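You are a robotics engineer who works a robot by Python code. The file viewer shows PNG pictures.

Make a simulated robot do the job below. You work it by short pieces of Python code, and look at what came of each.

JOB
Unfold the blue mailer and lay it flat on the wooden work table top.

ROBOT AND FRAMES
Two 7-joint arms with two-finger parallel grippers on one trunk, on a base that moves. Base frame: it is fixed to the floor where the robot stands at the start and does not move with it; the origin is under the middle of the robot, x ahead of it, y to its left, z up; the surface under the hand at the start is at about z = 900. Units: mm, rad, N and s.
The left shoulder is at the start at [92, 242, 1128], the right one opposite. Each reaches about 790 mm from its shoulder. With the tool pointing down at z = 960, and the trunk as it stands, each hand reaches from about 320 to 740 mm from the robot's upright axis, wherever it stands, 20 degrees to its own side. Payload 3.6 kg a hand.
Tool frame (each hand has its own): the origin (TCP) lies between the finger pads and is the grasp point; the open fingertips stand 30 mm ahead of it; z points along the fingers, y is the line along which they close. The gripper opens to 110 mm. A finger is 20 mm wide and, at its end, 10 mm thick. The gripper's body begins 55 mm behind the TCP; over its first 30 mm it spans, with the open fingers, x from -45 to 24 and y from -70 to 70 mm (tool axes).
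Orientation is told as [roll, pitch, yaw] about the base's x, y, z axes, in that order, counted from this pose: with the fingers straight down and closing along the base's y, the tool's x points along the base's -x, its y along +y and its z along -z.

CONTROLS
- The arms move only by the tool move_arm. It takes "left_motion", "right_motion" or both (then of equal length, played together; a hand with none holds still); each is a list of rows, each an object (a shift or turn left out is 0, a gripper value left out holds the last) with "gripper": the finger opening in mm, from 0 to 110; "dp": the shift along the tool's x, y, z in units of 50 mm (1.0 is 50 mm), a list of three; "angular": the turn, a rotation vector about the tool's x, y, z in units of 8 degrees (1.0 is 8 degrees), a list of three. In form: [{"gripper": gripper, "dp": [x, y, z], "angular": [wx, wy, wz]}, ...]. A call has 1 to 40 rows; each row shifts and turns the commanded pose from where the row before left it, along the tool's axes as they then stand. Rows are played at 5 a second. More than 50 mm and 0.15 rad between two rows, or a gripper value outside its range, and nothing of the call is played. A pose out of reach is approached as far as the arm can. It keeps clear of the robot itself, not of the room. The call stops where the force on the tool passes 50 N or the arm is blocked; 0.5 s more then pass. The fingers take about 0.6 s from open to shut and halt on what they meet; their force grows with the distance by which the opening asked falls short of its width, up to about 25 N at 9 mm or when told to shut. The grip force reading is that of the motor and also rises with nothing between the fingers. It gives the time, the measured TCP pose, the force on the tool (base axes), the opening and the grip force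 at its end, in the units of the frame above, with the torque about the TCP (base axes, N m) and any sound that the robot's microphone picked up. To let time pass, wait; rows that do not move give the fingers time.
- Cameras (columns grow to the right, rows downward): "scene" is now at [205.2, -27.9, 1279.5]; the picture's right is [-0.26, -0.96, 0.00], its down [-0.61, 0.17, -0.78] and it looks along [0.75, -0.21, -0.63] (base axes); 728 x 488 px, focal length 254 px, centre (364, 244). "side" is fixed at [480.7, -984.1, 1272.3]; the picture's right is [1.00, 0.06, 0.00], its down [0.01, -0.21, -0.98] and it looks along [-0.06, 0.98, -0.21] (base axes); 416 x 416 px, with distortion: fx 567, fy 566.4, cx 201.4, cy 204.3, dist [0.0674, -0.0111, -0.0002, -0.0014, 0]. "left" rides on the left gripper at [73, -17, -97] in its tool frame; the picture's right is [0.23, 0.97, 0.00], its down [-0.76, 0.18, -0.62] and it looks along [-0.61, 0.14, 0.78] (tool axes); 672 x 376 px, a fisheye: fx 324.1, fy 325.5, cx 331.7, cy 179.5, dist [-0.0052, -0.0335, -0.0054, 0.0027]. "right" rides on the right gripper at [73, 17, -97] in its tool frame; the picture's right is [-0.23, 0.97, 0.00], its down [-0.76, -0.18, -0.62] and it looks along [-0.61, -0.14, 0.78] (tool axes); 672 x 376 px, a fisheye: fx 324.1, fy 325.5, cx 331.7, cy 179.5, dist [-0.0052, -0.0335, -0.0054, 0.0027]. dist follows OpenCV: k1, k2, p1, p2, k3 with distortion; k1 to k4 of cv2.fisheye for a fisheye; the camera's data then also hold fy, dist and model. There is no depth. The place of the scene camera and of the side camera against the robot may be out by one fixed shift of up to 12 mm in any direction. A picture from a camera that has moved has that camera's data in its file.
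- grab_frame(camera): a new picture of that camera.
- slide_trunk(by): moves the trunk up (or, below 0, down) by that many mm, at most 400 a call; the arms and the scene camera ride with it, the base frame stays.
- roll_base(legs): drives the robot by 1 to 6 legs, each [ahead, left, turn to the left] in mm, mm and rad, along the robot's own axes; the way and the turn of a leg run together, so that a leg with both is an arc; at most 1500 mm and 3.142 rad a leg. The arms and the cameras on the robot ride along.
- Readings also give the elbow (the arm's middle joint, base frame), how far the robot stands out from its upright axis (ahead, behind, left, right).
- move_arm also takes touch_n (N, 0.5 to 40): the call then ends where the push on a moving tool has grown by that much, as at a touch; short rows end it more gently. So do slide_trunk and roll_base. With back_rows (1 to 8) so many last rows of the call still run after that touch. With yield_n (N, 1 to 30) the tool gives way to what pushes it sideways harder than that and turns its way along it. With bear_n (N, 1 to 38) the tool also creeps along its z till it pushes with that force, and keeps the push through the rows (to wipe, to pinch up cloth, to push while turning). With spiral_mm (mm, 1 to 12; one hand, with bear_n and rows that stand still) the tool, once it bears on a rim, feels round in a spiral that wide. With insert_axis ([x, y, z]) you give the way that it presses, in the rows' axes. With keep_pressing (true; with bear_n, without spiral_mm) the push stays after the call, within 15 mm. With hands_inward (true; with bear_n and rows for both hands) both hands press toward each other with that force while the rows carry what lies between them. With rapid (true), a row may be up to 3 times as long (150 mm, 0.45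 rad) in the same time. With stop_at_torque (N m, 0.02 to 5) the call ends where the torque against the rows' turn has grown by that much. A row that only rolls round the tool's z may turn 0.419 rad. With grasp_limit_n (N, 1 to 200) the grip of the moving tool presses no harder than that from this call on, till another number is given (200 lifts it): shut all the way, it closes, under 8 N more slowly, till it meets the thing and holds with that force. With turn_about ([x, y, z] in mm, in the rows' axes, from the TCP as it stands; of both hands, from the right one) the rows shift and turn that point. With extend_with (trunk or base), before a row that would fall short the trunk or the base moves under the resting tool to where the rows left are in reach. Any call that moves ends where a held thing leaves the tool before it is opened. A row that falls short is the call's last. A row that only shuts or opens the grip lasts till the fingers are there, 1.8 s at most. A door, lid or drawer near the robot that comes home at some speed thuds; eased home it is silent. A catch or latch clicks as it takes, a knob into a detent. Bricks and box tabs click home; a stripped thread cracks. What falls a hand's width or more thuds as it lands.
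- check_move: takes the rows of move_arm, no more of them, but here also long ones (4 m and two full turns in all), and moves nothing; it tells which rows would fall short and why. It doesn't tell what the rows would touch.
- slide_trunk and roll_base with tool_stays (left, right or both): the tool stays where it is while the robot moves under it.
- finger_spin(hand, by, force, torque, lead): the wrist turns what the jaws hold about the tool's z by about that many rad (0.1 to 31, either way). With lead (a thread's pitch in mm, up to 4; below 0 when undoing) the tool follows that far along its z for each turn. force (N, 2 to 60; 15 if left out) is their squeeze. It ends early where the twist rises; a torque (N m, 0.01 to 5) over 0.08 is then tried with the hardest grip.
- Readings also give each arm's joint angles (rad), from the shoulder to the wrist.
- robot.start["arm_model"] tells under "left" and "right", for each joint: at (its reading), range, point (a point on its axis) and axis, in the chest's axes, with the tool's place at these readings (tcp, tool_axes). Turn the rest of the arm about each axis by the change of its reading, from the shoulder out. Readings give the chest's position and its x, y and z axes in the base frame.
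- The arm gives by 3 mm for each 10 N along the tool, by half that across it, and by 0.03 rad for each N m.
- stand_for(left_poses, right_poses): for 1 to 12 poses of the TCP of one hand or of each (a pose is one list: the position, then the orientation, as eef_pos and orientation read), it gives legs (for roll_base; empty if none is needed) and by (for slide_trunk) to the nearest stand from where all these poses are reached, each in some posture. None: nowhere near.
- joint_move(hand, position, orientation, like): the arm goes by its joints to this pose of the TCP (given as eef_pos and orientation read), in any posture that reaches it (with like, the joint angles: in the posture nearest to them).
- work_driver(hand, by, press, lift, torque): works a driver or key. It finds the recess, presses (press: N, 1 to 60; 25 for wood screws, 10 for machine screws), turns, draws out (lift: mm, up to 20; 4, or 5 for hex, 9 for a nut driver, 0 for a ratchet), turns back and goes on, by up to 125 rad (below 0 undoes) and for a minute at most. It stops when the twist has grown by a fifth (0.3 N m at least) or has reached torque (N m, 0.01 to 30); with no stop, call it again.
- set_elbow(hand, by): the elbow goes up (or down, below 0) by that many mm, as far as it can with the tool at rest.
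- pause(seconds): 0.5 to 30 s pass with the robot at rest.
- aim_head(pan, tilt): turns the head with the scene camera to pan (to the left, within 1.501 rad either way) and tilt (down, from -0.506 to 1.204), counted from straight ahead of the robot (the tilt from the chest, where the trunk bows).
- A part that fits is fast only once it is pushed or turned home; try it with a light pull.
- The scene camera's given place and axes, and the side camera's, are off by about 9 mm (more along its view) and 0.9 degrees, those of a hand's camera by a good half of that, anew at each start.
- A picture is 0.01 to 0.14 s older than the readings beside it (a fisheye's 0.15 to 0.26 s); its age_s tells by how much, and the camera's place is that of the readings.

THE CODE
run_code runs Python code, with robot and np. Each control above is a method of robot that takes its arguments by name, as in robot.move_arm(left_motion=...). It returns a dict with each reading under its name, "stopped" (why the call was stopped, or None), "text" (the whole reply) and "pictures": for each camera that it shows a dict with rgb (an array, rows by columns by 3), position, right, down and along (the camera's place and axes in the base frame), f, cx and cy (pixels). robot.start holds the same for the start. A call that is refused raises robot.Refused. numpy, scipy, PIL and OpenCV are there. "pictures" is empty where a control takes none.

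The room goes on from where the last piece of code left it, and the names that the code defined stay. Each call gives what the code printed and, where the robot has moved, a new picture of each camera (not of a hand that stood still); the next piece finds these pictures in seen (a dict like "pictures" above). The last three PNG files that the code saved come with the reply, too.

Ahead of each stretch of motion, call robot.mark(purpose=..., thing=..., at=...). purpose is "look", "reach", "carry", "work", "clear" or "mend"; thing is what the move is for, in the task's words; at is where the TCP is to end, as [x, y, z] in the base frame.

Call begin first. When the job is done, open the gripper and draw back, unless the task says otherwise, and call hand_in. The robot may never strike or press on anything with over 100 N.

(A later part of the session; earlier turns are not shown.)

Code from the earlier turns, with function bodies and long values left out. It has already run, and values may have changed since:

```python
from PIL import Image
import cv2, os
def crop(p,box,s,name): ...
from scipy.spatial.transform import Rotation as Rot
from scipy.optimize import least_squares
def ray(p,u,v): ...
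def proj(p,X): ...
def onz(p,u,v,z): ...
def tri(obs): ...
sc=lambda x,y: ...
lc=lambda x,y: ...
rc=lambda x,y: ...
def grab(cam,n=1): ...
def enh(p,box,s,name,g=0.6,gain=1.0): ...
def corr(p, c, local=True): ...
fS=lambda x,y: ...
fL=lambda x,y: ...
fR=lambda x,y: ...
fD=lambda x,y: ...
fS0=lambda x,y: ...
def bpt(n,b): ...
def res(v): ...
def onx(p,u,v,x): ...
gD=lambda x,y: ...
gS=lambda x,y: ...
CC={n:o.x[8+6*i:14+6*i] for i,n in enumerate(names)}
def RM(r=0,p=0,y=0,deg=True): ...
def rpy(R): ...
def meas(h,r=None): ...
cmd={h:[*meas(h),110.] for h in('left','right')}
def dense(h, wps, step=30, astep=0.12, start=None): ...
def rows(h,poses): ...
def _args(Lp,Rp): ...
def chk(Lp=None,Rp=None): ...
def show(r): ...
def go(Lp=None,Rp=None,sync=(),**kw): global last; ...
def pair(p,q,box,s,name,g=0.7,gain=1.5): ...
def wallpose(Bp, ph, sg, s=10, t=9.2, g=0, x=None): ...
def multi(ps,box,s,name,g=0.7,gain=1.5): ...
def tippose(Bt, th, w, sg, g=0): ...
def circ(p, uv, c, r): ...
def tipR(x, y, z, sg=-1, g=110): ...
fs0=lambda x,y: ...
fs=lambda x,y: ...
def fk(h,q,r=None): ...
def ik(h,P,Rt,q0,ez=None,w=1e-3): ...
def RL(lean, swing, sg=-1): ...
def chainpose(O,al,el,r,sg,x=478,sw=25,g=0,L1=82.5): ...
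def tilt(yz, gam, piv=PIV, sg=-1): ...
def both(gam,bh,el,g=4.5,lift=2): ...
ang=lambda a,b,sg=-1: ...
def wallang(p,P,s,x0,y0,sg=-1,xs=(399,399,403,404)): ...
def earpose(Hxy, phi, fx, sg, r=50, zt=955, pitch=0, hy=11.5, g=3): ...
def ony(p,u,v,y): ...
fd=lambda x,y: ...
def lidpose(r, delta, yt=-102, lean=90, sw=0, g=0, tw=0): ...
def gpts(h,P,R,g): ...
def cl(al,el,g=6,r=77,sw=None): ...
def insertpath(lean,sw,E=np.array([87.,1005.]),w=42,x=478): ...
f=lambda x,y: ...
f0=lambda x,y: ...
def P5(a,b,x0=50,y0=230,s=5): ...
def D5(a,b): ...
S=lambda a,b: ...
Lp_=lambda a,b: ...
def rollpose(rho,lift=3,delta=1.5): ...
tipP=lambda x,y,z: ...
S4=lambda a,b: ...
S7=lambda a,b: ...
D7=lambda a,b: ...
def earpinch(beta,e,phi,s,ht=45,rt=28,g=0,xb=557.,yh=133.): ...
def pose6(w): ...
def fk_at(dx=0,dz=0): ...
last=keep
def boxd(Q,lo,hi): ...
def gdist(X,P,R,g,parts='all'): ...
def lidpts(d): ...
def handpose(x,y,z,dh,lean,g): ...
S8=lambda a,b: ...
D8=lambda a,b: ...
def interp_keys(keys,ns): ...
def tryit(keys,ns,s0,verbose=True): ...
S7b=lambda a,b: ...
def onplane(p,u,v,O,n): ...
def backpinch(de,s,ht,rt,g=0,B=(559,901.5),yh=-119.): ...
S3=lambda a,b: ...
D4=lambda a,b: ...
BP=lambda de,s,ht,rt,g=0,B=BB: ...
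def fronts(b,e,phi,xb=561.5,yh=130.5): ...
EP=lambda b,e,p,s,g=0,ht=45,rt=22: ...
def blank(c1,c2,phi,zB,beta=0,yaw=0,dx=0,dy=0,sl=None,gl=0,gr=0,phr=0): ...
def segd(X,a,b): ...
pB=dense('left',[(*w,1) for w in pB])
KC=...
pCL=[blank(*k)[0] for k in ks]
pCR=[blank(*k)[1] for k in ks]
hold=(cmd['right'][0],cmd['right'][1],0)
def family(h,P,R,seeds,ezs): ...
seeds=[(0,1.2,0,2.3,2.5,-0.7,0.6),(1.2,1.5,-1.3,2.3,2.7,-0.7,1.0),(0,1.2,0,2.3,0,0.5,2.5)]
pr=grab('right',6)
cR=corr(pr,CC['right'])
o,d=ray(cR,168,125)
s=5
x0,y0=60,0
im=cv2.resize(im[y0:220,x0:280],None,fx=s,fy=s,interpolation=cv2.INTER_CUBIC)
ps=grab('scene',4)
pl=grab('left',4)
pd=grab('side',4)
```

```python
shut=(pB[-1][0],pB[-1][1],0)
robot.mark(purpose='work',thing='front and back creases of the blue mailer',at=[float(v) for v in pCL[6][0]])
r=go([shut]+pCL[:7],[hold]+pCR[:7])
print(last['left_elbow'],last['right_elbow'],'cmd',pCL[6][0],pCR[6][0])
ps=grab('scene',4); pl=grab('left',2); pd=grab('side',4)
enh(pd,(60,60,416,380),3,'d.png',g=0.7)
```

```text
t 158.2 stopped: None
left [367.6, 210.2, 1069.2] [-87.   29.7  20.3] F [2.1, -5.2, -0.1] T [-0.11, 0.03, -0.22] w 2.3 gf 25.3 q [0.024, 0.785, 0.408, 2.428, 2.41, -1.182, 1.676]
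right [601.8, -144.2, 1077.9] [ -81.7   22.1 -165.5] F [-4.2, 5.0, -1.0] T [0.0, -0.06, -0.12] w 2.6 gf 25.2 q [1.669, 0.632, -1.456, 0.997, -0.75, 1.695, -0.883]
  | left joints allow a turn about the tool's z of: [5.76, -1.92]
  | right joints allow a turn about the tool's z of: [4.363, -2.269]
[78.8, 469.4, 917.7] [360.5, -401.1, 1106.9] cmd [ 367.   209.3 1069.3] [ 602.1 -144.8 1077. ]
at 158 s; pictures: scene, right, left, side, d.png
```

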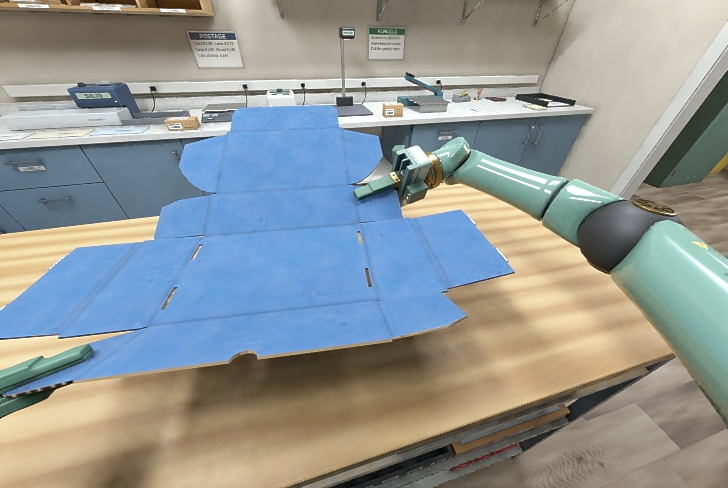

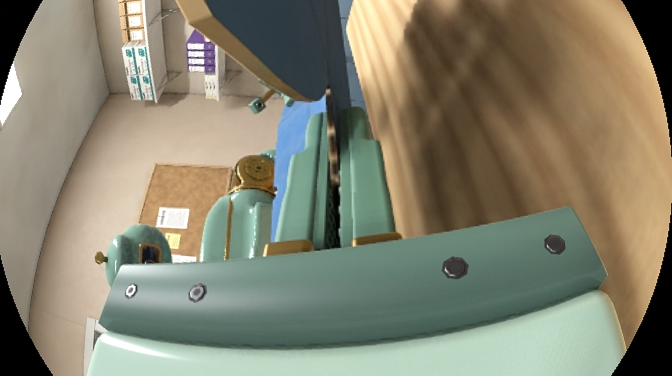

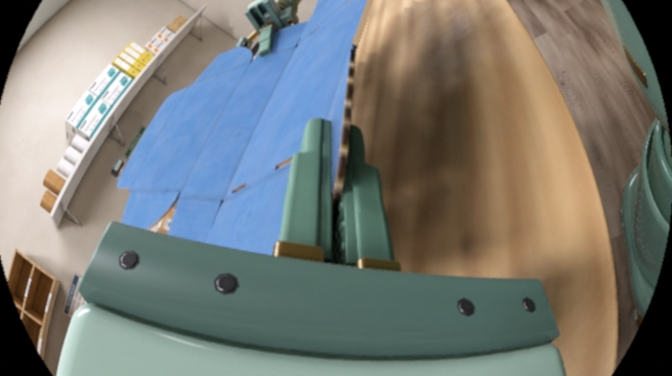

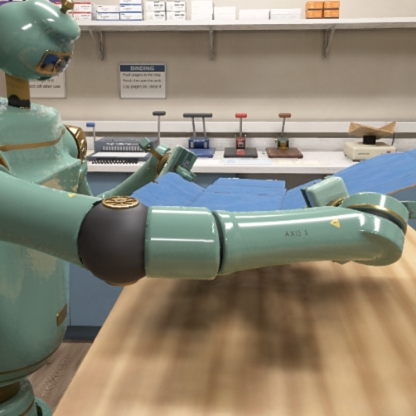

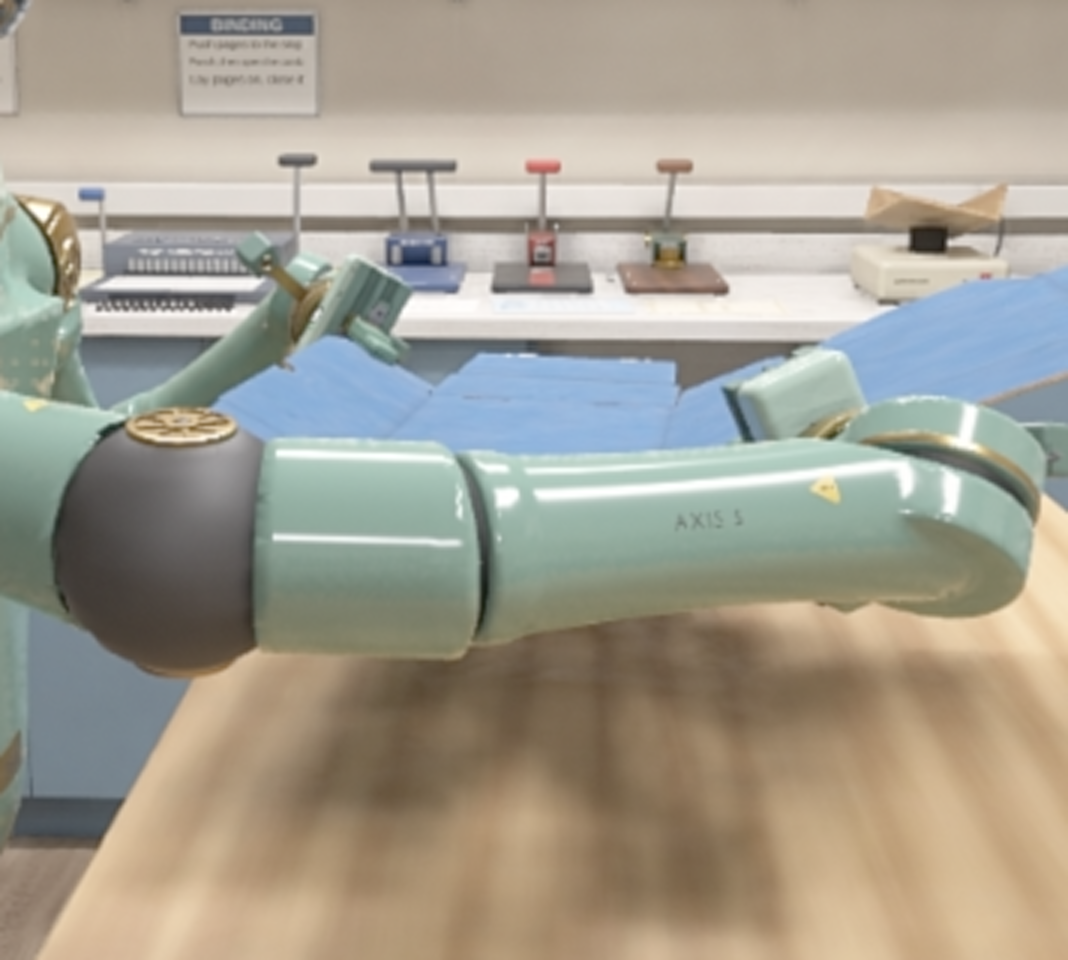

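```python
off=np.array([0.8,-1.0,0])
pl2=[(P+off,R,g) for P,R,g in pCL[7:]]
robot.mark(purpose='work',thing='front and back creases of the blue mailer',at=[float(v) for v in pl2[-1][0]])
r=go(pl2,pCR[7:])
print(last['left_elbow'],last['right_elbow'],'cmd',pl2[-1][0],pCR[-1][0])
ps=grab('scene',6); pl=grab('left',3); pd=grab('side',6); pr=grab('right',3)
enh(pd,(100,120,416,330),4,'d.png',g=0.7)
enh(ps,(0,130,540,430),2.4,'s.png',g=0.7)
```

```text
t 160.5 stopped: None
left [372.8, 207.5, 1060.3] [-103.6  -27.8   20.4] F [0.3, -1.0, -1.0] T [0.07, 0.16, -0.06] w 2.3 gf 25.7 q [0.169, 0.314, 0.424, 2.304, 2.538, -1.593, 0.745]
right [600.9, -145.9, 1061.2] [-100.1  -25.4 -165. ] F [-0.6, 0.3, 0.0] T [-0.06, -0.03, -0.03] w 2.6 gf 24.8 q [1.567, 0.621, -1.515, 0.965, -0.447, 1.726, -0.251]
  | left joints allow a turn about the tool's z of: [4.538, -2.967]
  | right joints allow a turn about the tool's z of: [3.665, -2.967]
[106.3, 350.4, 836.8] [358.3, -400.4, 1077.4] cmd [ 373.3  208.4 1062.5] [ 600.6 -144.6 1061.9]
at 161 s; pictures: scene, right, left, side, d.png, s.png
```

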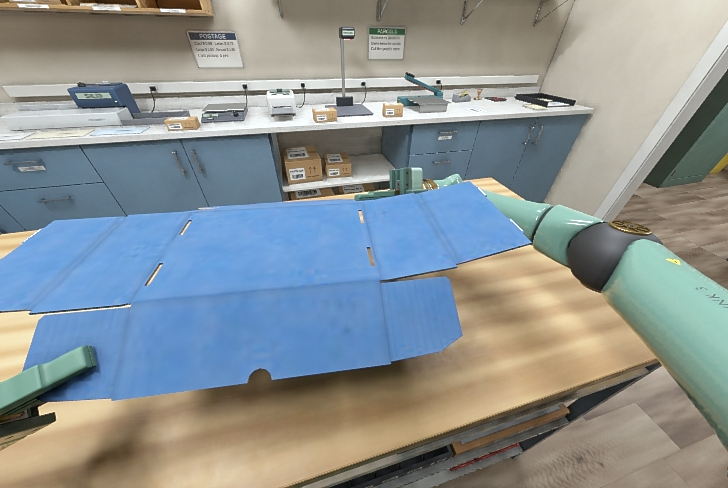

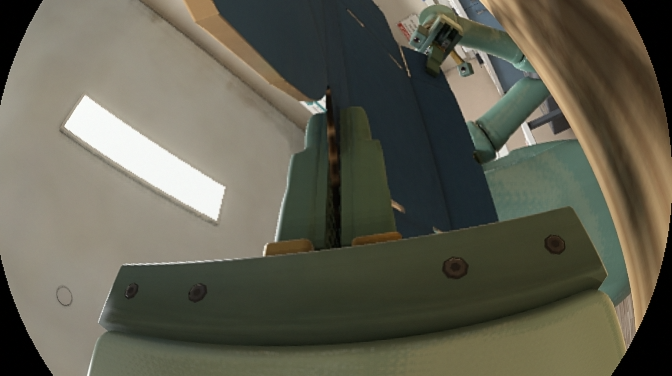

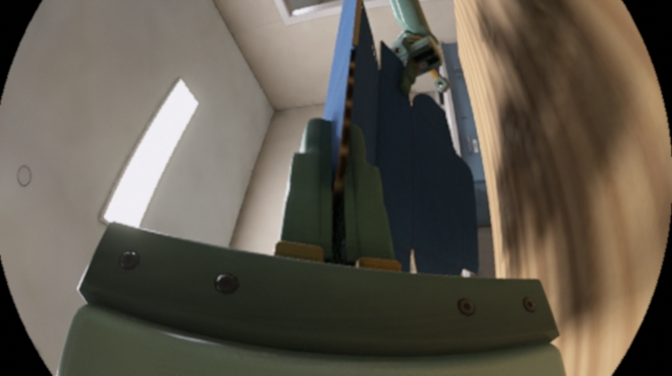

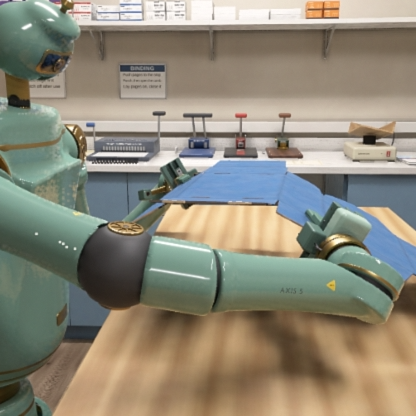

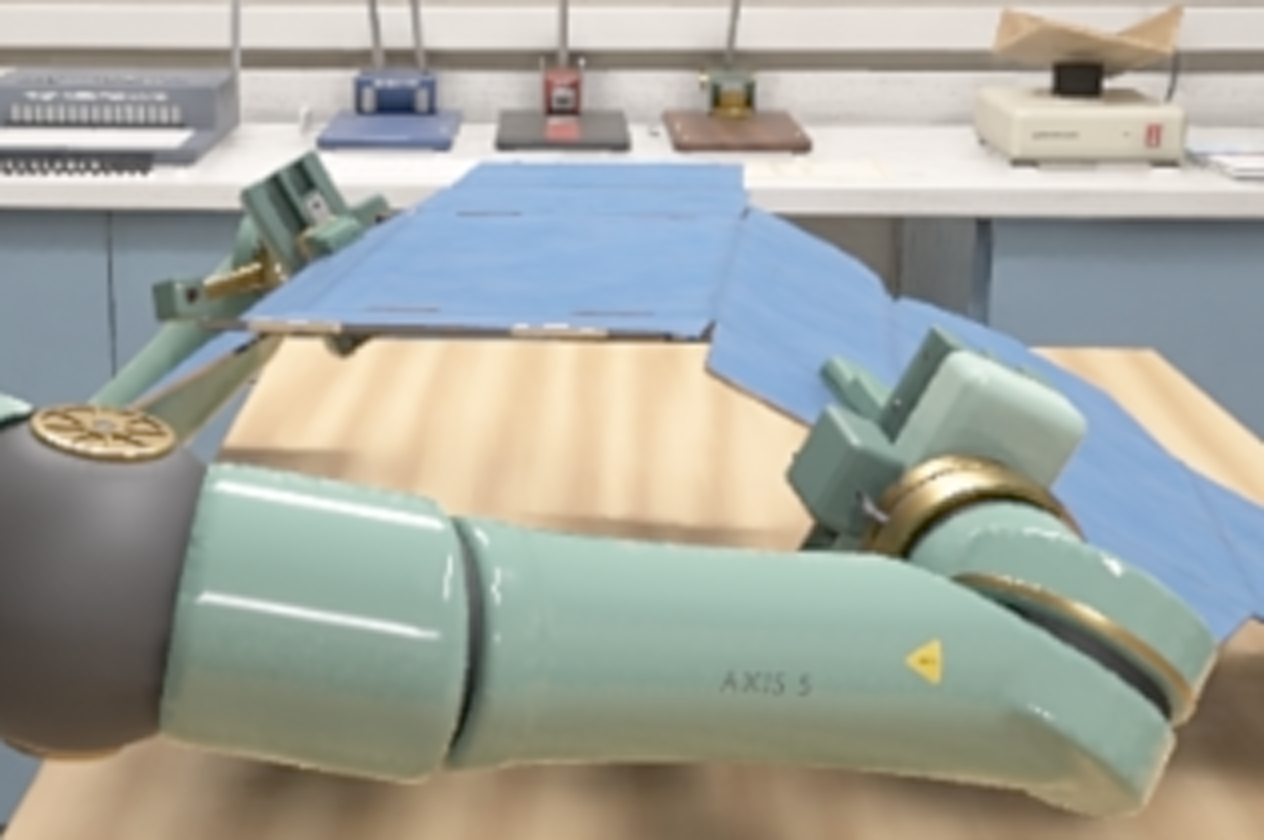

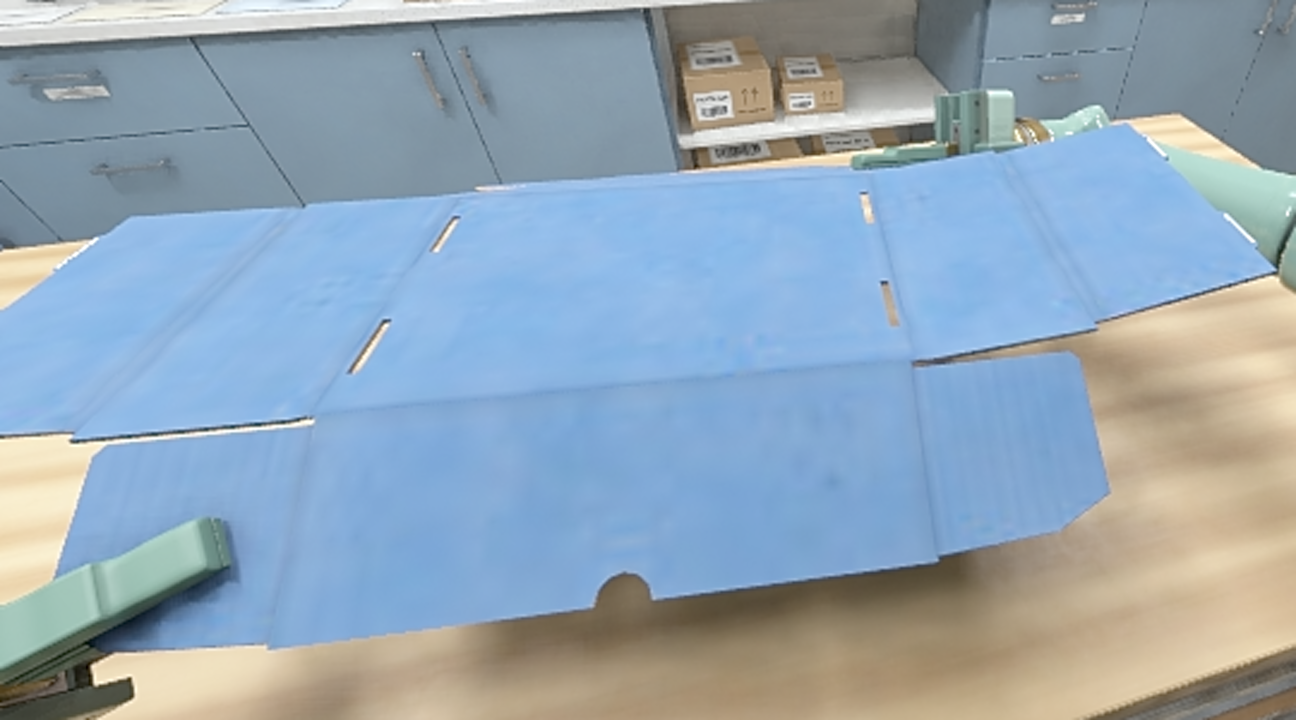

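```python
c=corr(ps,CC['scene']); cd=corr(pd,CC['side'])
Sx=lambda a,b:P5(a,b,0,130,2.4); Dx=lambda a,b:P5(a,b,100,120,4)
def model(p):
    R=Rot.from_rotvec(np.radians(p[3:6])).as_matrix(); c1,c2=np.radians(p[6:8])
    F=lambda h,y:np.array([-162-h*np.cos(c1),y,h*np.sin(c1)+1.5]); K=lambda h,y:np.array([h*np.cos(c2),y,h*np.sin(c2)+1.5])
    pts=dict(AL=F(0,124),AR=F(0,-124),FL=F(81,124),FR=F(81,-124),BL=K(0,124),BR=K(0,-124),CL=K(83,116),ER=K(2.5,-199),DR=K(240,-118))
    return {k:R@v+p[:3] for k,v in pts.items()}
obs=[(c,'AL',Sx(315,420)),(c,'AR',Sx(913,364)),(c,'FL',Sx(270,648)),(c,'FR',Sx(938,560)),(c,'BL',Sx(460,195)),(c,'BR',Sx(875,175)),(cd,'BL',Dx(748,208)),(cd,'BR',Dx(715,322)),(cd,'CL',Dx(893,298)),(cd,'ER',Dx(707,370)),(cd,'DR',Dx(1253,616))]
def res(p):
    M=model(p); return np.concatenate([proj(cam,M[k])[0]-uv for cam,k,uv in obs])
o=least_squares(res,[560,10,1092,0,0,-7,-31,-27]); print(o.x.round(1)); print(res(o.x).round(1).reshape(-1,2))
print('right wall',tri([(c,*Sx(1130,124)),(cd,*Dx(700,335))]),tri([(c,*Sx(1275,272)),(cd,*Dx(200,322))]),'left wall',tri([(c,*Sx(130,217)),(cd,*Dx(742,165))]))
print(model(o.x))
```

```text
[ 560.7   10.3 1091.2    0.9   -2.8   -7.2  -26.8  -30.9]
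[[ 1.2 -0.4]
 [-0.1  0.8]
 [-0.2 -1.1]
 [ 0.3 -0.7]
 [ 0.2  0. ]
 [-3.4  0.2]
 [-2.5  0.2]
 [-1.8 -0.7]
 [-1.5 -0.9]
 [-1.3 -0.4]
 [ 2.2  1.5]]
right wall (array([ 527.7, -288.6, 1118. ]), [4.1, 4.1]) (array([ 368.1, -260.2, 1117.6]), [1.3, 1.3]) left wall (array([ 592.9,  305.1, 1095.2]), [1.9, 1.9])
{'AL': array([ 415.7,  153.8, 1087.3]), 'AR': array([ 384.6,  -92.2, 1082.4]), 'FL': array([ 345.8,  163.4, 1047.3]), 'FR': array([ 314.7,  -82.6, 1042.5]), 'BL': array([ 576.2,  133.3, 1095.1]), 'BR': array([ 545.1, -112.7, 1090.3]), 'CL': array([ 647.9,  117. , 1055.8]), 'ER': array([ 537.9, -187.3, 1087.6]), 'DR': array([ 756.1, -131.1,  977.3])}
at 161 s; pictures: none, as the robot has not moved
```

```python
def both(keys,ns,k0=None):
    ks=interp_keys(keys,ns); L=[];Rr=[]
    for k in ks:
        a,b,_=blank(*k); L.append((a[0]+off,a[1],a[2])); Rr.append(b)
    return L,Rr
def moments(k,r):
    T=blank(*k)[2]; yaw=np.radians(k[5]); a=np.array([-np.sin(yaw),np.cos(yaw),0]); b=np.radians(k[4])
    A=T(np.array([561.5-162*np.cos(b),130,901.5+162*np.sin(b)])); B=T(np.array([561,-117,901.5]))
    out=[]
    for h,X in(('left',A),('right',B)):
        F=np.array(r[h+'_wrist_force']); Tq=np.array(r[h+'_wrist_torque']); out.append(round(float((Tq+np.cross((np.array(r[h+'_eef_pos'])-X)/1000,F))@a),3))
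    return out
k0=KC[-1]; k1=(-35,-27,90,1092,0,-7,0,15); k2=(0,0,90,1052,0,-7,0,15)
robot.mark(purpose='work',thing='front and back creases of the blue mailer',at=[float(v) for v in blank(*k1)[0][0]])
L,Rr=both([k0,k1],[1]); r=go(L+L*4,Rr+Rr*4); print('moments',moments(k1,r))
robot.mark(purpose='carry',thing='the blue mailer',at=[float(v) for v in blank(*k2)[0][0]])
L,Rr=both([k1,(-17,-13,90,1080,0,-7,0,15),k2],[3,3]); r=go(L+L[-1:]*4,Rr+Rr[-1:]*4); print('moments',moments(k2,r))
print(last['left_elbow'],last['right_elbow'])
ps=grab('scene',6); pl=grab('left',3); pd=grab('side',6); pr=grab('right',3)
enh(pd,(60,120,416,330),3.5,'d.png',g=0.7)
enh(ps,(0,130,540,430),2.4,'s.png',g=0.7)
```

```text
t 161.7 stopped: None
left [375.1, 207.5, 1058.8] [-105.6  -31.3   21.3] F [-1.5, 0.0, -1.5] T [0.18, 0.11, -0.18] w 2.4 gf 25.3 q [0.182, 0.286, 0.417, 2.274, 2.559, -1.625, 0.668]
right [601.2, -146.6, 1063.1] [-100.1  -25.8 -164.8] F [0.5, 0.0, -0.7] T [-0.09, -0.01, -0.21] w 2.6 gf 25.2 q [1.569, 0.618, -1.517, 0.956, -0.449, 1.733, -0.248]
  | left joints allow a turn about the tool's z of: [4.363, -2.967]
  | right joints allow a turn about the tool's z of: [3.665, -2.967]
moments [0.111, 0.007]
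t 164.4 stopped: None
left [366.6, 208.9, 1050.1] [-90.1   0.   17.2] F [-1.3, -0.2, 0.5] T [0.01, 0.0, -0.02] w 2.3 gf 25.4 q [0.079, 0.55, 0.417, 2.391, 2.428, -1.435, 1.232]
right [606.8, -147.8, 1051.1] [ -90.6   -0.4 -167.4] F [1.9, 0.0, -0.4] T [-0.02, 0.03, -0.53] w 2.6 gf 24.9 q [1.593, 0.569, -1.482, 0.855, -0.663, 1.822, -0.672]
  | left joints allow a turn about the tool's z of: [5.061, -2.618]
  | right joints allow a turn about the tool's z of: [4.014, -2.443]
moments [0.031, 0.052]
[86.3, 413.2, 869.8] [367.2, -382.6, 1082.3]
at 164 s; pictures: scene, right, left, side, d.png, s.png
```

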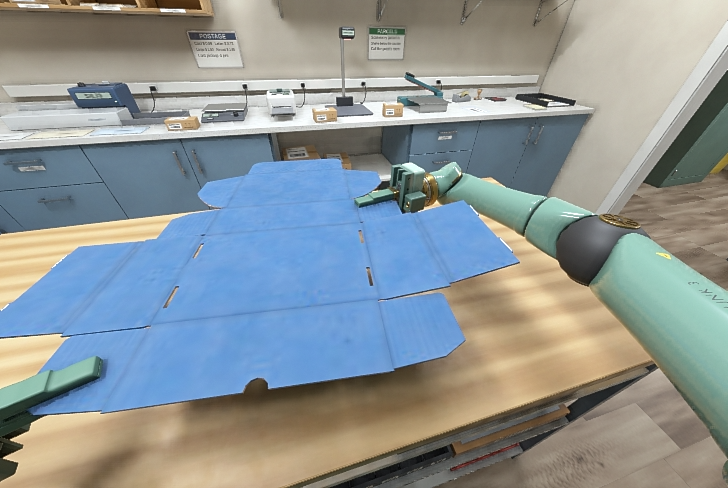

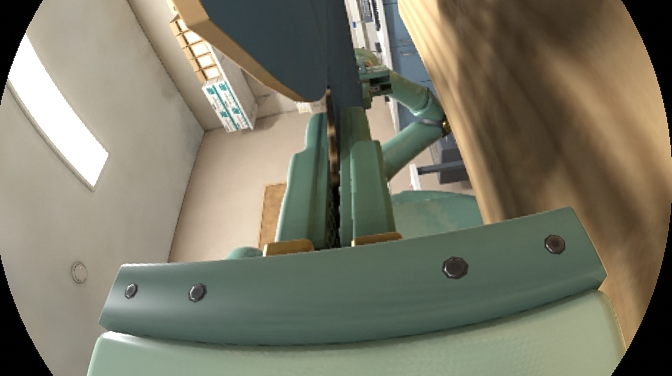

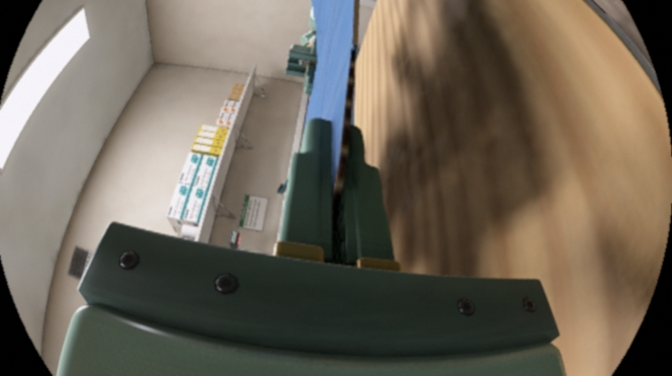

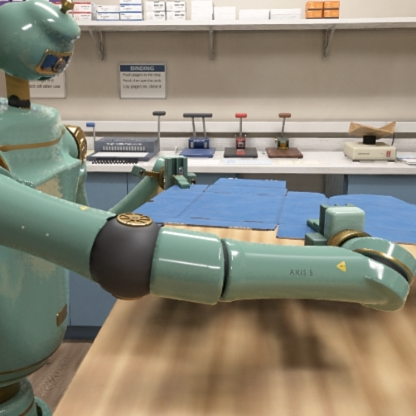

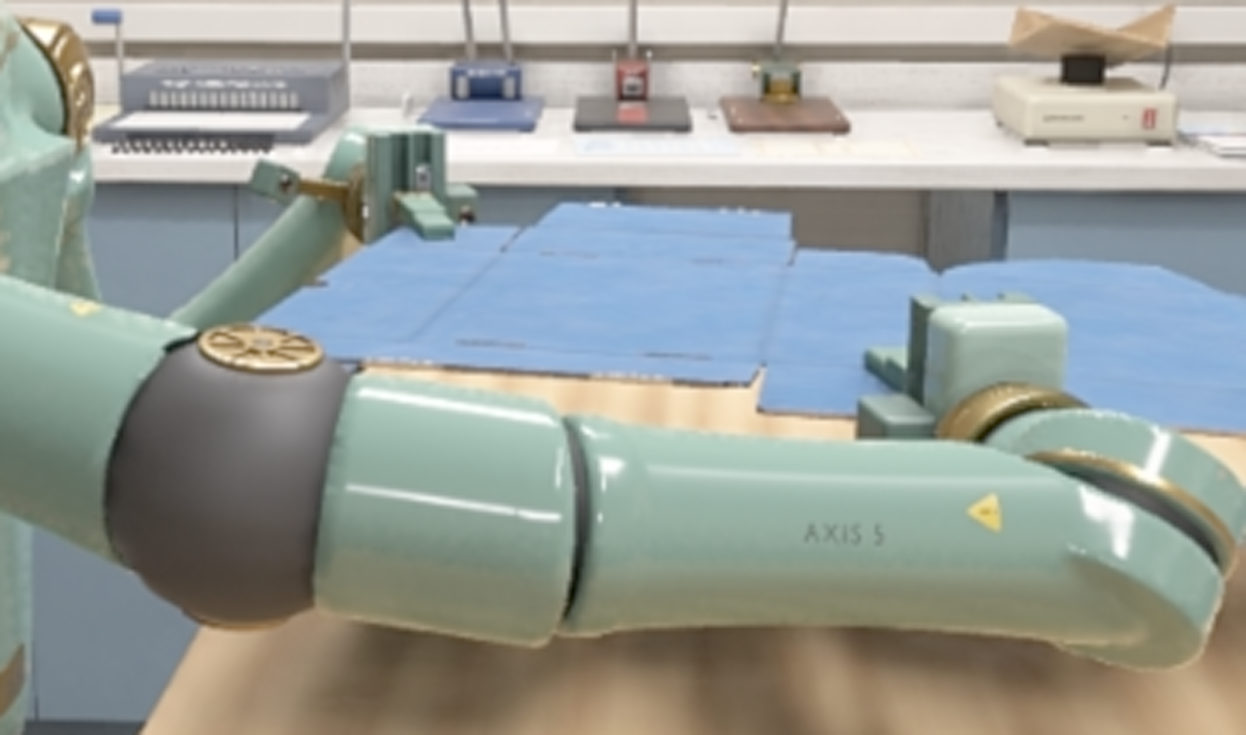

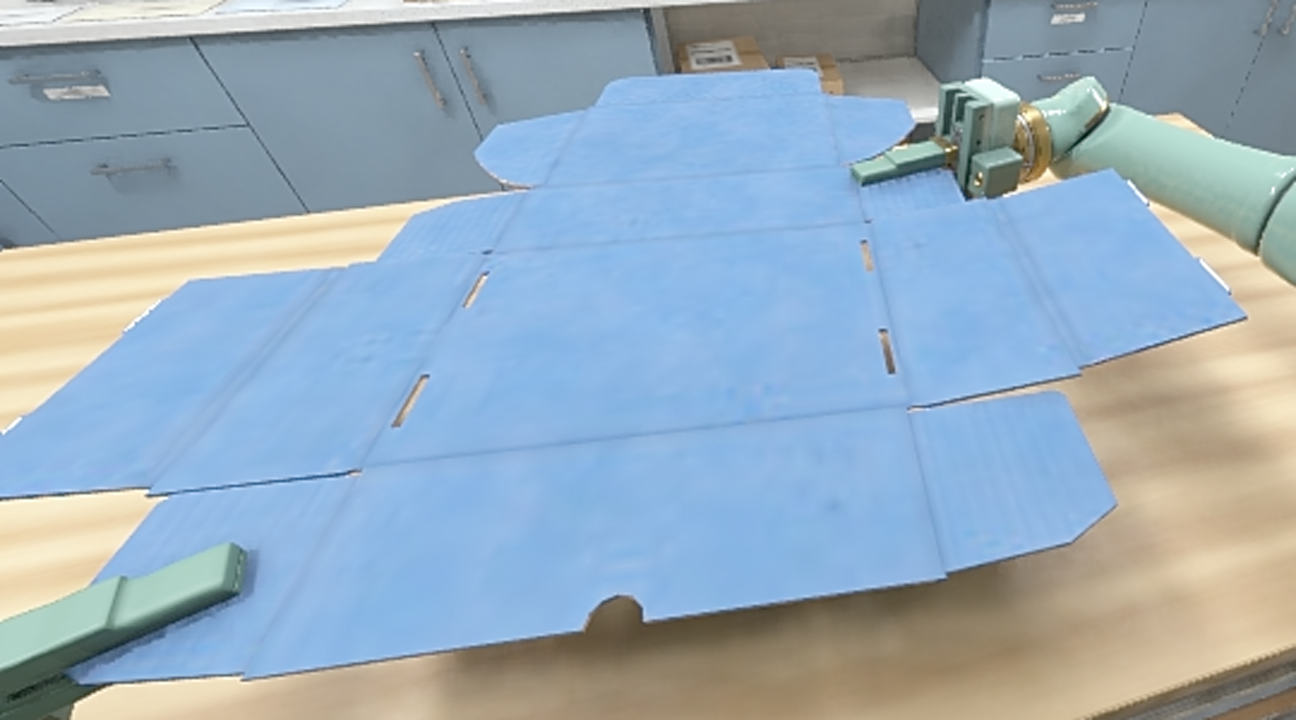

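```python
def b2(zB,phi,phr,g,out=(0,0),up=0):
    a,b,_=blank(0,0,phi,zB,0,-7,0,15,gl=g,gr=g,phr=phr)
    ey=np.array([np.sin(np.radians(7)),np.cos(np.radians(7)),0])
    return (a[0]+off+ey*out[0]+[0,0,up],a[1],g),(b[0]-ey*out[1]+[0,0,up],b[1],g)
seq=[b2(1035,88,-2,0),b2(1012,86,-4,0),b2(992,84,-6,0),b2(979,83,-7,0),b2(973,82,-8,0)]
seq2=[b2(973,82,-8,g) for g in(7,11,16,30,50,72,92,110)]
seq3=[b2(973,82,-8,110,o) for o in((14,18),(32,42),(50,66),(66,88))]
ql=np.array(last['left_joint angles']); qr=np.array(last['right_joint angles'])
for a,b in seq+seq2[-1:]+seq3:
    ql,e1,e2,el=ik('left',a[0],a[1],ql); qr,f1,f2,er=ik('right',b[0],b[1],qr); pl_=fk('left',ql)[2]
    E=np.array([[272,y,900.] for y in range(250,600,10)])
    print(a[0].round(),b[0].round(),'minz',gpts('left',*a)[:,2].min().round(1),gpts('right',*b)[:,2].min().round(1),'Lelbow',el.round(),'fore-edge',round(segd(E,pl_[3],pl_[5])),round(e1,1),'Relbow',er.round(),fk('right',qr)[2][5].round(),round(f1,1))
allq=seq+seq2+seq3
print(robot.check_move(**_args([a for a,b in allq],[b for a,b in allq]))['text'])
```

```text
[ 365.  209. 1037.] [ 608. -145. 1036.] minz 978.2 977.5 Lelbow [ 80. 414. 868.] fore-edge 91 0.0 Relbow [ 368. -381. 1081.] [ 651. -330. 1042.] 0.0
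[ 365.  209. 1015.] [ 608. -145. 1014.] minz 958.4 957.0 Lelbow [ 71. 408. 865.] fore-edge 84 0.0 Relbow [ 369. -377. 1075.] [ 651. -330. 1026.] 0.0
[365. 209. 997.] [ 608. -145.  995.] minz 941.7 939.6 Lelbow [ 64. 404. 863.] fore-edge 78 0.0 Relbow [ 370. -373. 1070.] [ 651. -329. 1013.] 0.0
[365. 209. 985.] [ 608. -145.  982.] minz 930.4 927.9 Lelbow [ 59. 400. 861.] fore-edge 73 0.0 Relbow [ 371. -369. 1066.] [ 651. -329. 1004.] 0.0
[365. 209. 980.] [ 608. -145.  977.] minz 926.1 923.3 Lelbow [ 58. 400. 861.] fore-edge 72 0.0 Relbow [ 371. -368. 1065.] [ 651. -329. 1001.] 0.0
[365. 209. 980.] [ 608. -145.  977.] minz 909.3 906.1 Lelbow [ 58. 400. 861.] fore-edge 72 0.0 Relbow [ 371. -368. 1065.] [ 651. -329. 1001.] 0.0
[367. 223. 980.] [ 606. -163.  977.] minz 909.3 906.1 Lelbow [ 57. 406. 865.] fore-edge 73 0.0 Relbow [ 368. -376. 1066.] [ 649. -347. 1001.] 0.0
[369. 241. 980.] [ 603. -187.  977.] minz 909.3 906.1 Lelbow [ 57. 415. 871.] fore-edge 73 0.0 Relbow [ 364. -384. 1068.] [ 646. -370. 1001.] 0.0
[371. 259. 980.] [ 600. -211.  977.] minz 909.3 906.1 Lelbow [ 56. 423. 876.] fore-edge 74 0.0 Relbow [ 361. -390. 1069.] [ 643. -394. 1001.] 0.0
[373. 274. 980.] [ 597. -233.  977.] minz 909.3 906.1 Lelbow [ 57. 430. 881.] fore-edge 75 0.0 Relbow [ 360. -393. 1070.] [ 640. -416. 1001.] 0.0
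every row is in reach
at 164 s; pictures: scene, side
```

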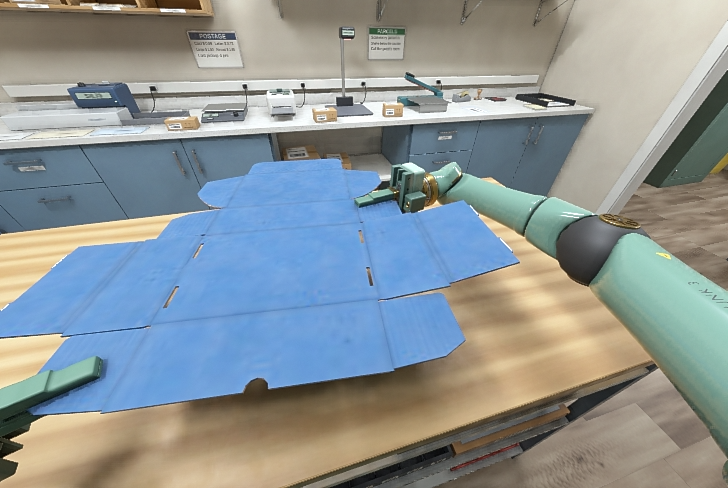

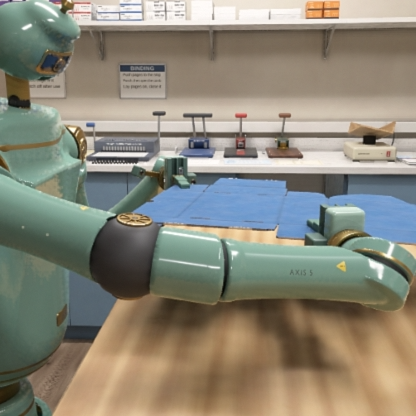

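```python
s12=seq+seq2
robot.mark(purpose='carry',thing='the blue mailer, onto the table top',at=[float(v) for v in s12[-1][0][0]])
r=go([a for a,b in s12],[b for a,b in s12]); print(last['left_elbow'],last['right_elbow'])
ps=grab('scene',4); pd=grab('side',4)
enh(pd,(60,160,416,380),3.5,'d.png',g=0.7)
enh(ps,(0,150,540,470),2.4,'s.png',g=0.7)
```

```text
t 168.7 stopped: None
left [366.3, 208.7, 978.7] [-82.9  -3.   16.8] F [0.4, 0.3, 0.1] T [0.0, -0.01, -0.01] w 109.7 gf 0.1 q [-0.028, 0.504, 0.368, 2.327, 2.353, -1.545, 1.061]
right [608.6, -147.0, 976.7] [ -82.6   -2.9 -166.9] F [0.1, 0.2, -1.2] T [-0.03, 0.01, -0.01] w 109.9 gf 0.0 q [1.541, 0.508, -1.552, 0.738, -0.789, 1.869, -0.752]
  | left joints allow a turn about the tool's z of: [4.887, -2.793]
  | right joints allow a turn about the tool's z of: [4.014, -2.269]
[55.5, 402.0, 861.9] [371.7, -368.1, 1063.6]
at 169 s; pictures: scene, right, left, side, d.png, s.png
```

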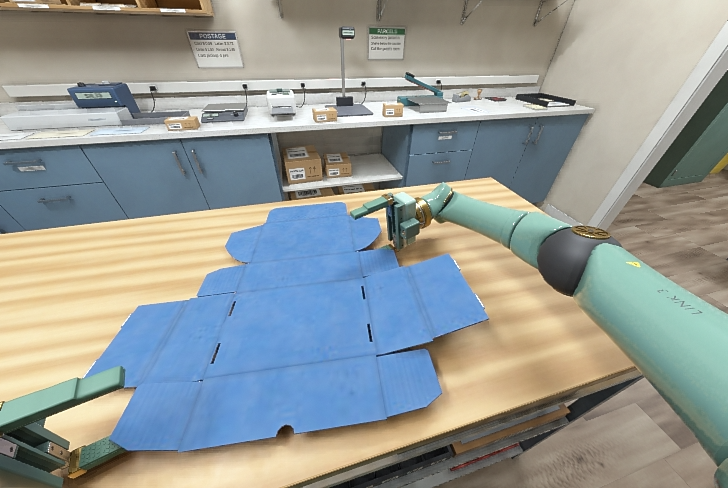

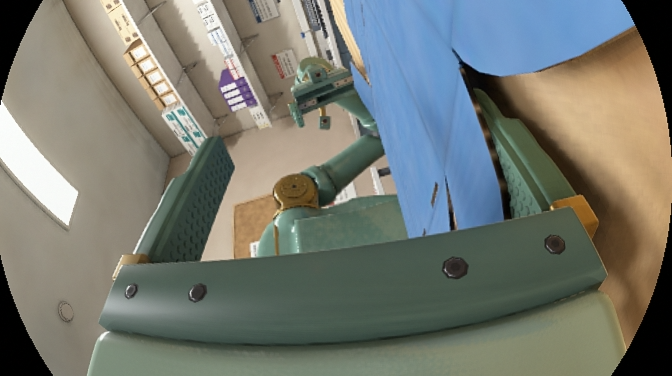

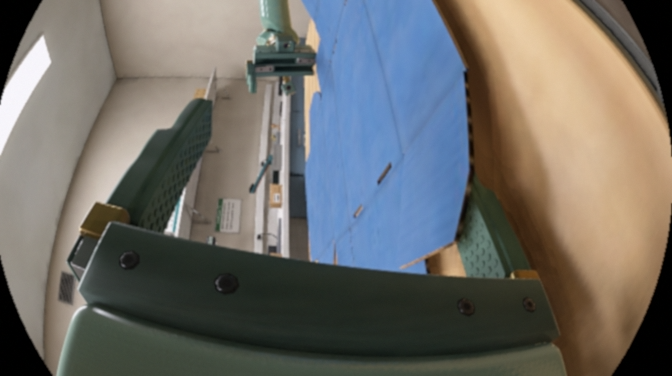

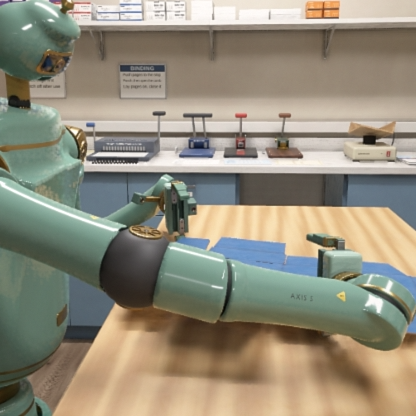

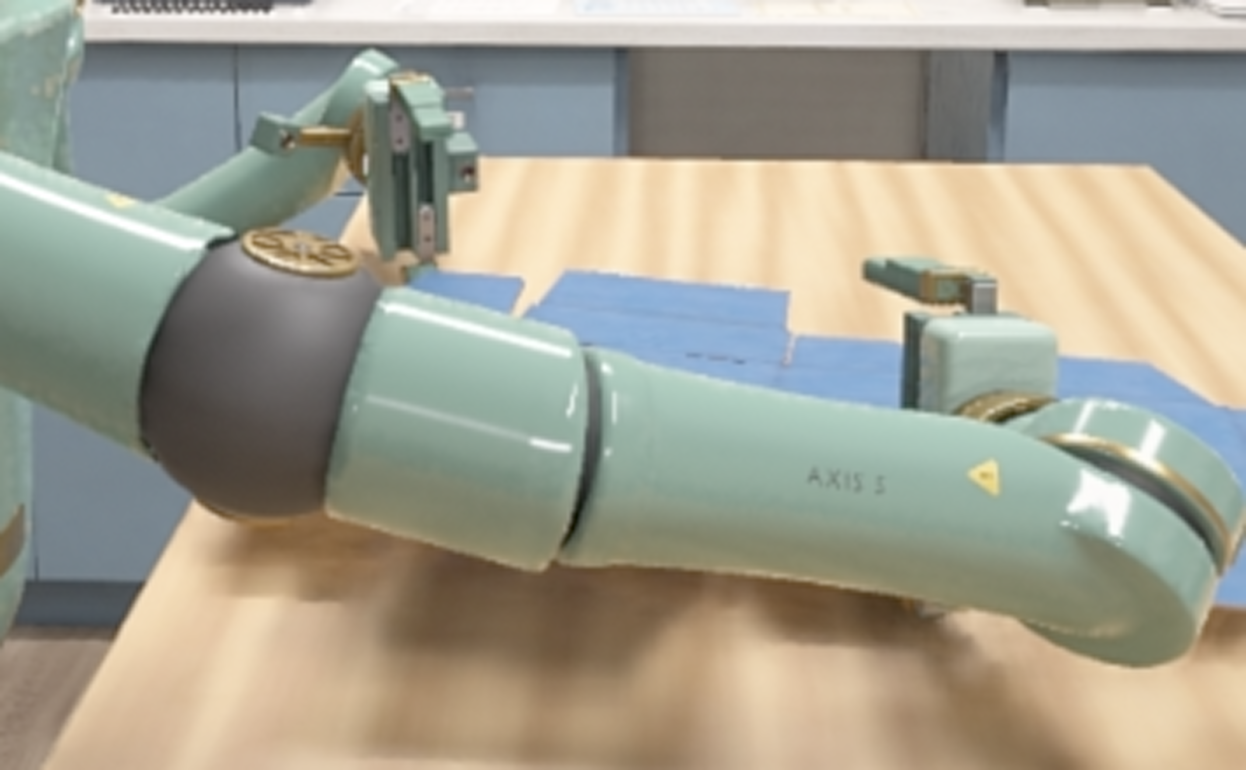

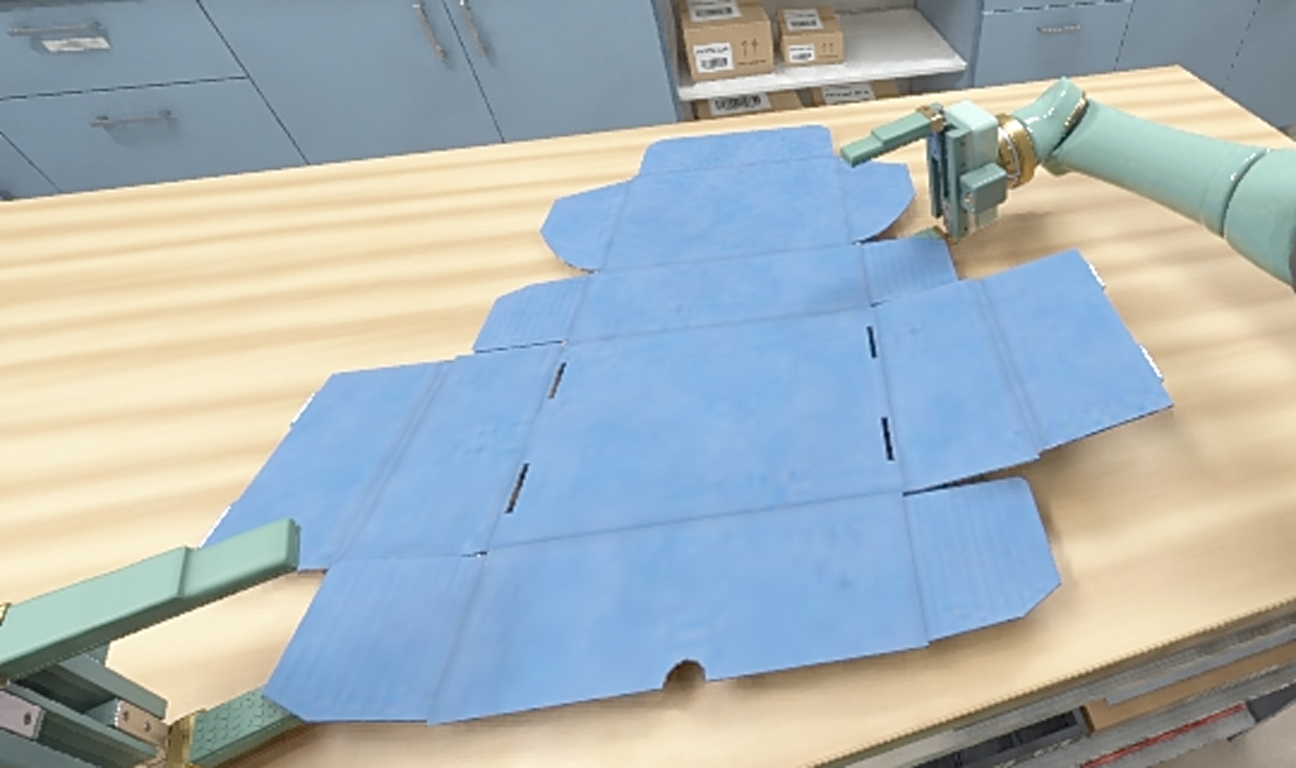

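```python
P,R,g=cmd['left']; dg=np.array([-0.56,0.83,0])
Rpress=Rot.from_rotvec([0,0,np.radians(8)]).as_matrix()@RL(38,4,1)
T=np.array([366,206,935.])
W1=[(P+dg*22+[0,0,-2],None,110,1),(P+dg*48+[0,0,-2],None,110,1),(P+dg*70+[0,0,0],None,110,1)]
Rm1=R@Rot.from_rotvec(0.35*Rot.from_matrix(R.T@Rpress).as_rotvec()).as_matrix()
Rm2=R@Rot.from_rotvec(0.7*Rot.from_matrix(R.T@Rpress).as_rotvec()).as_matrix()
W2=[(P+dg*74+[8,0,14],Rm1,62,2),(np.array([350,252,985.]),Rm2,22,2),(T-30*Rpress[:,2],Rpress,3,2)]
pa=dense('left',W1+W2); q=np.array(last['left_joint angles'])
for P_,R_,g_ in pa:
    q,e1,e2,el=ik('left',P_,R_,q); G=gpts('left',P_,R_,g_); i=G[:,2].argmin(); print(P_.round(),round(g_),'low',G[i].round(),q.round(2).tolist(),round(e1,1),el.round())
t=robot.check_move(**_args(pa,None))['text']; print(t)
assert 'every row' in t
robot.mark(purpose='clear',thing='front-left ear of the blue mailer',at=[float(v) for v in pa[2][0]])
r=go(pa[:3])
robot.mark(purpose='reach',thing='front-left ear of the blue mailer',at=[float(v) for v in pa[-1][0]])
r=go(pa[3:]); print(last['left_elbow'])
ps=grab('scene',4); pd=grab('side',4); pl=grab('left',3)
enh(ps,(0,150,540,480),2.4,'s.png',g=0.7)
```

```text
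[353. 227. 978.] 110 low [345. 229. 907.] [-0.09, 0.52, 0.44, 2.32, 2.43, -1.58, 1.03] 0.0 [ 40. 408. 868.]
[338. 249. 978.] 110 low [330. 251. 907.] [-0.16, 0.53, 0.54, 2.31, 2.53, -1.63, 1.0] 0.0 [ 22. 414. 876.]
[326. 267. 980.] 110 low [318. 269. 909.] [-0.22, 0.55, 0.62, 2.3, 2.62, -1.67, 0.99] 0.0 [  8. 420. 884.]
[329. 269. 987.] 86 low [326. 252. 927.] [-0.2, 0.66, 0.63, 2.34, 2.56, -1.66, 1.07] 0.0 [ 20. 447. 903.]
[332. 270. 994.] 62 low [327. 257. 944.] [-0.18, 0.77, 0.64, 2.37, 2.52, -1.66, 1.16] 0.0 [ 33. 474. 926.]
[341. 261. 989.] 42 low [335. 250. 947.] [-0.12, 0.89, 0.56, 2.4, 2.42, -1.64, 1.24] 0.0 [ 55. 495. 946.]
[350. 252. 985.] 22 low [344. 240. 949.] [-0.03, 1.01, 0.43, 2.42, 2.33, -1.61, 1.33] 0.0 [ 81. 515. 973.]
[356. 238. 972.] 12 low [349. 227. 938.] [0.11, 1.1, 0.23, 2.44, 2.22, -1.58, 1.42] 0.0 [107. 524. 991.]
[361. 224. 959.] 3 low [354. 213. 927.] [0.34, 1.11, -0.03, 2.45, 2.13, -1.66, 1.57] 0.0 [139. 522. 995.]
every row is in reach
t 169.6 stopped: None
left [326.2, 266.8, 977.9] [-82.9  -3.   16.9] F [-0.2, -0.8, 0.4] T [0.01, -0.02, 0.04] w 109.7 gf 0.0 q [-0.23, 0.548, 0.616, 2.297, 2.62, -1.66, 0.97]
right [608.4, -146.9, 976.8] [ -82.6   -2.9 -166.9] F [0.2, 0.0, -0.9] T [0.01, 0.0, 0.02] w 109.9 gf 0.1 q [1.539, 0.504, -1.552, 0.733, -0.791, 1.871, -0.756]
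  | left joints allow a turn about the tool's z of: [4.538, -2.618]
t 171.5 stopped: None
left [362.2, 223.3, 958.0] [-38.2  -2.9  10.6] F [0.1, -0.1, -0.1] T [0.03, -0.04, 0.0] w 2.0 gf 0.1 q [0.349, 1.204, -0.073, 2.452, 2.114, -1.531, 1.513]
right [608.8, -146.9, 976.6] [ -82.6   -2.9 -166.9] F [0.4, 0.8, -0.6] T [0.02, 0.01, -0.01] w 109.9 gf 0.1 q [1.557, 0.513, -1.585, 0.75, -0.756, 1.857, -0.754]
  | left joints allow a turn about the tool's z of: [5.236, -1.571]
[135.3, 531.2, 1018.6]
at 172 s; pictures: scene, left, side, s.png
```

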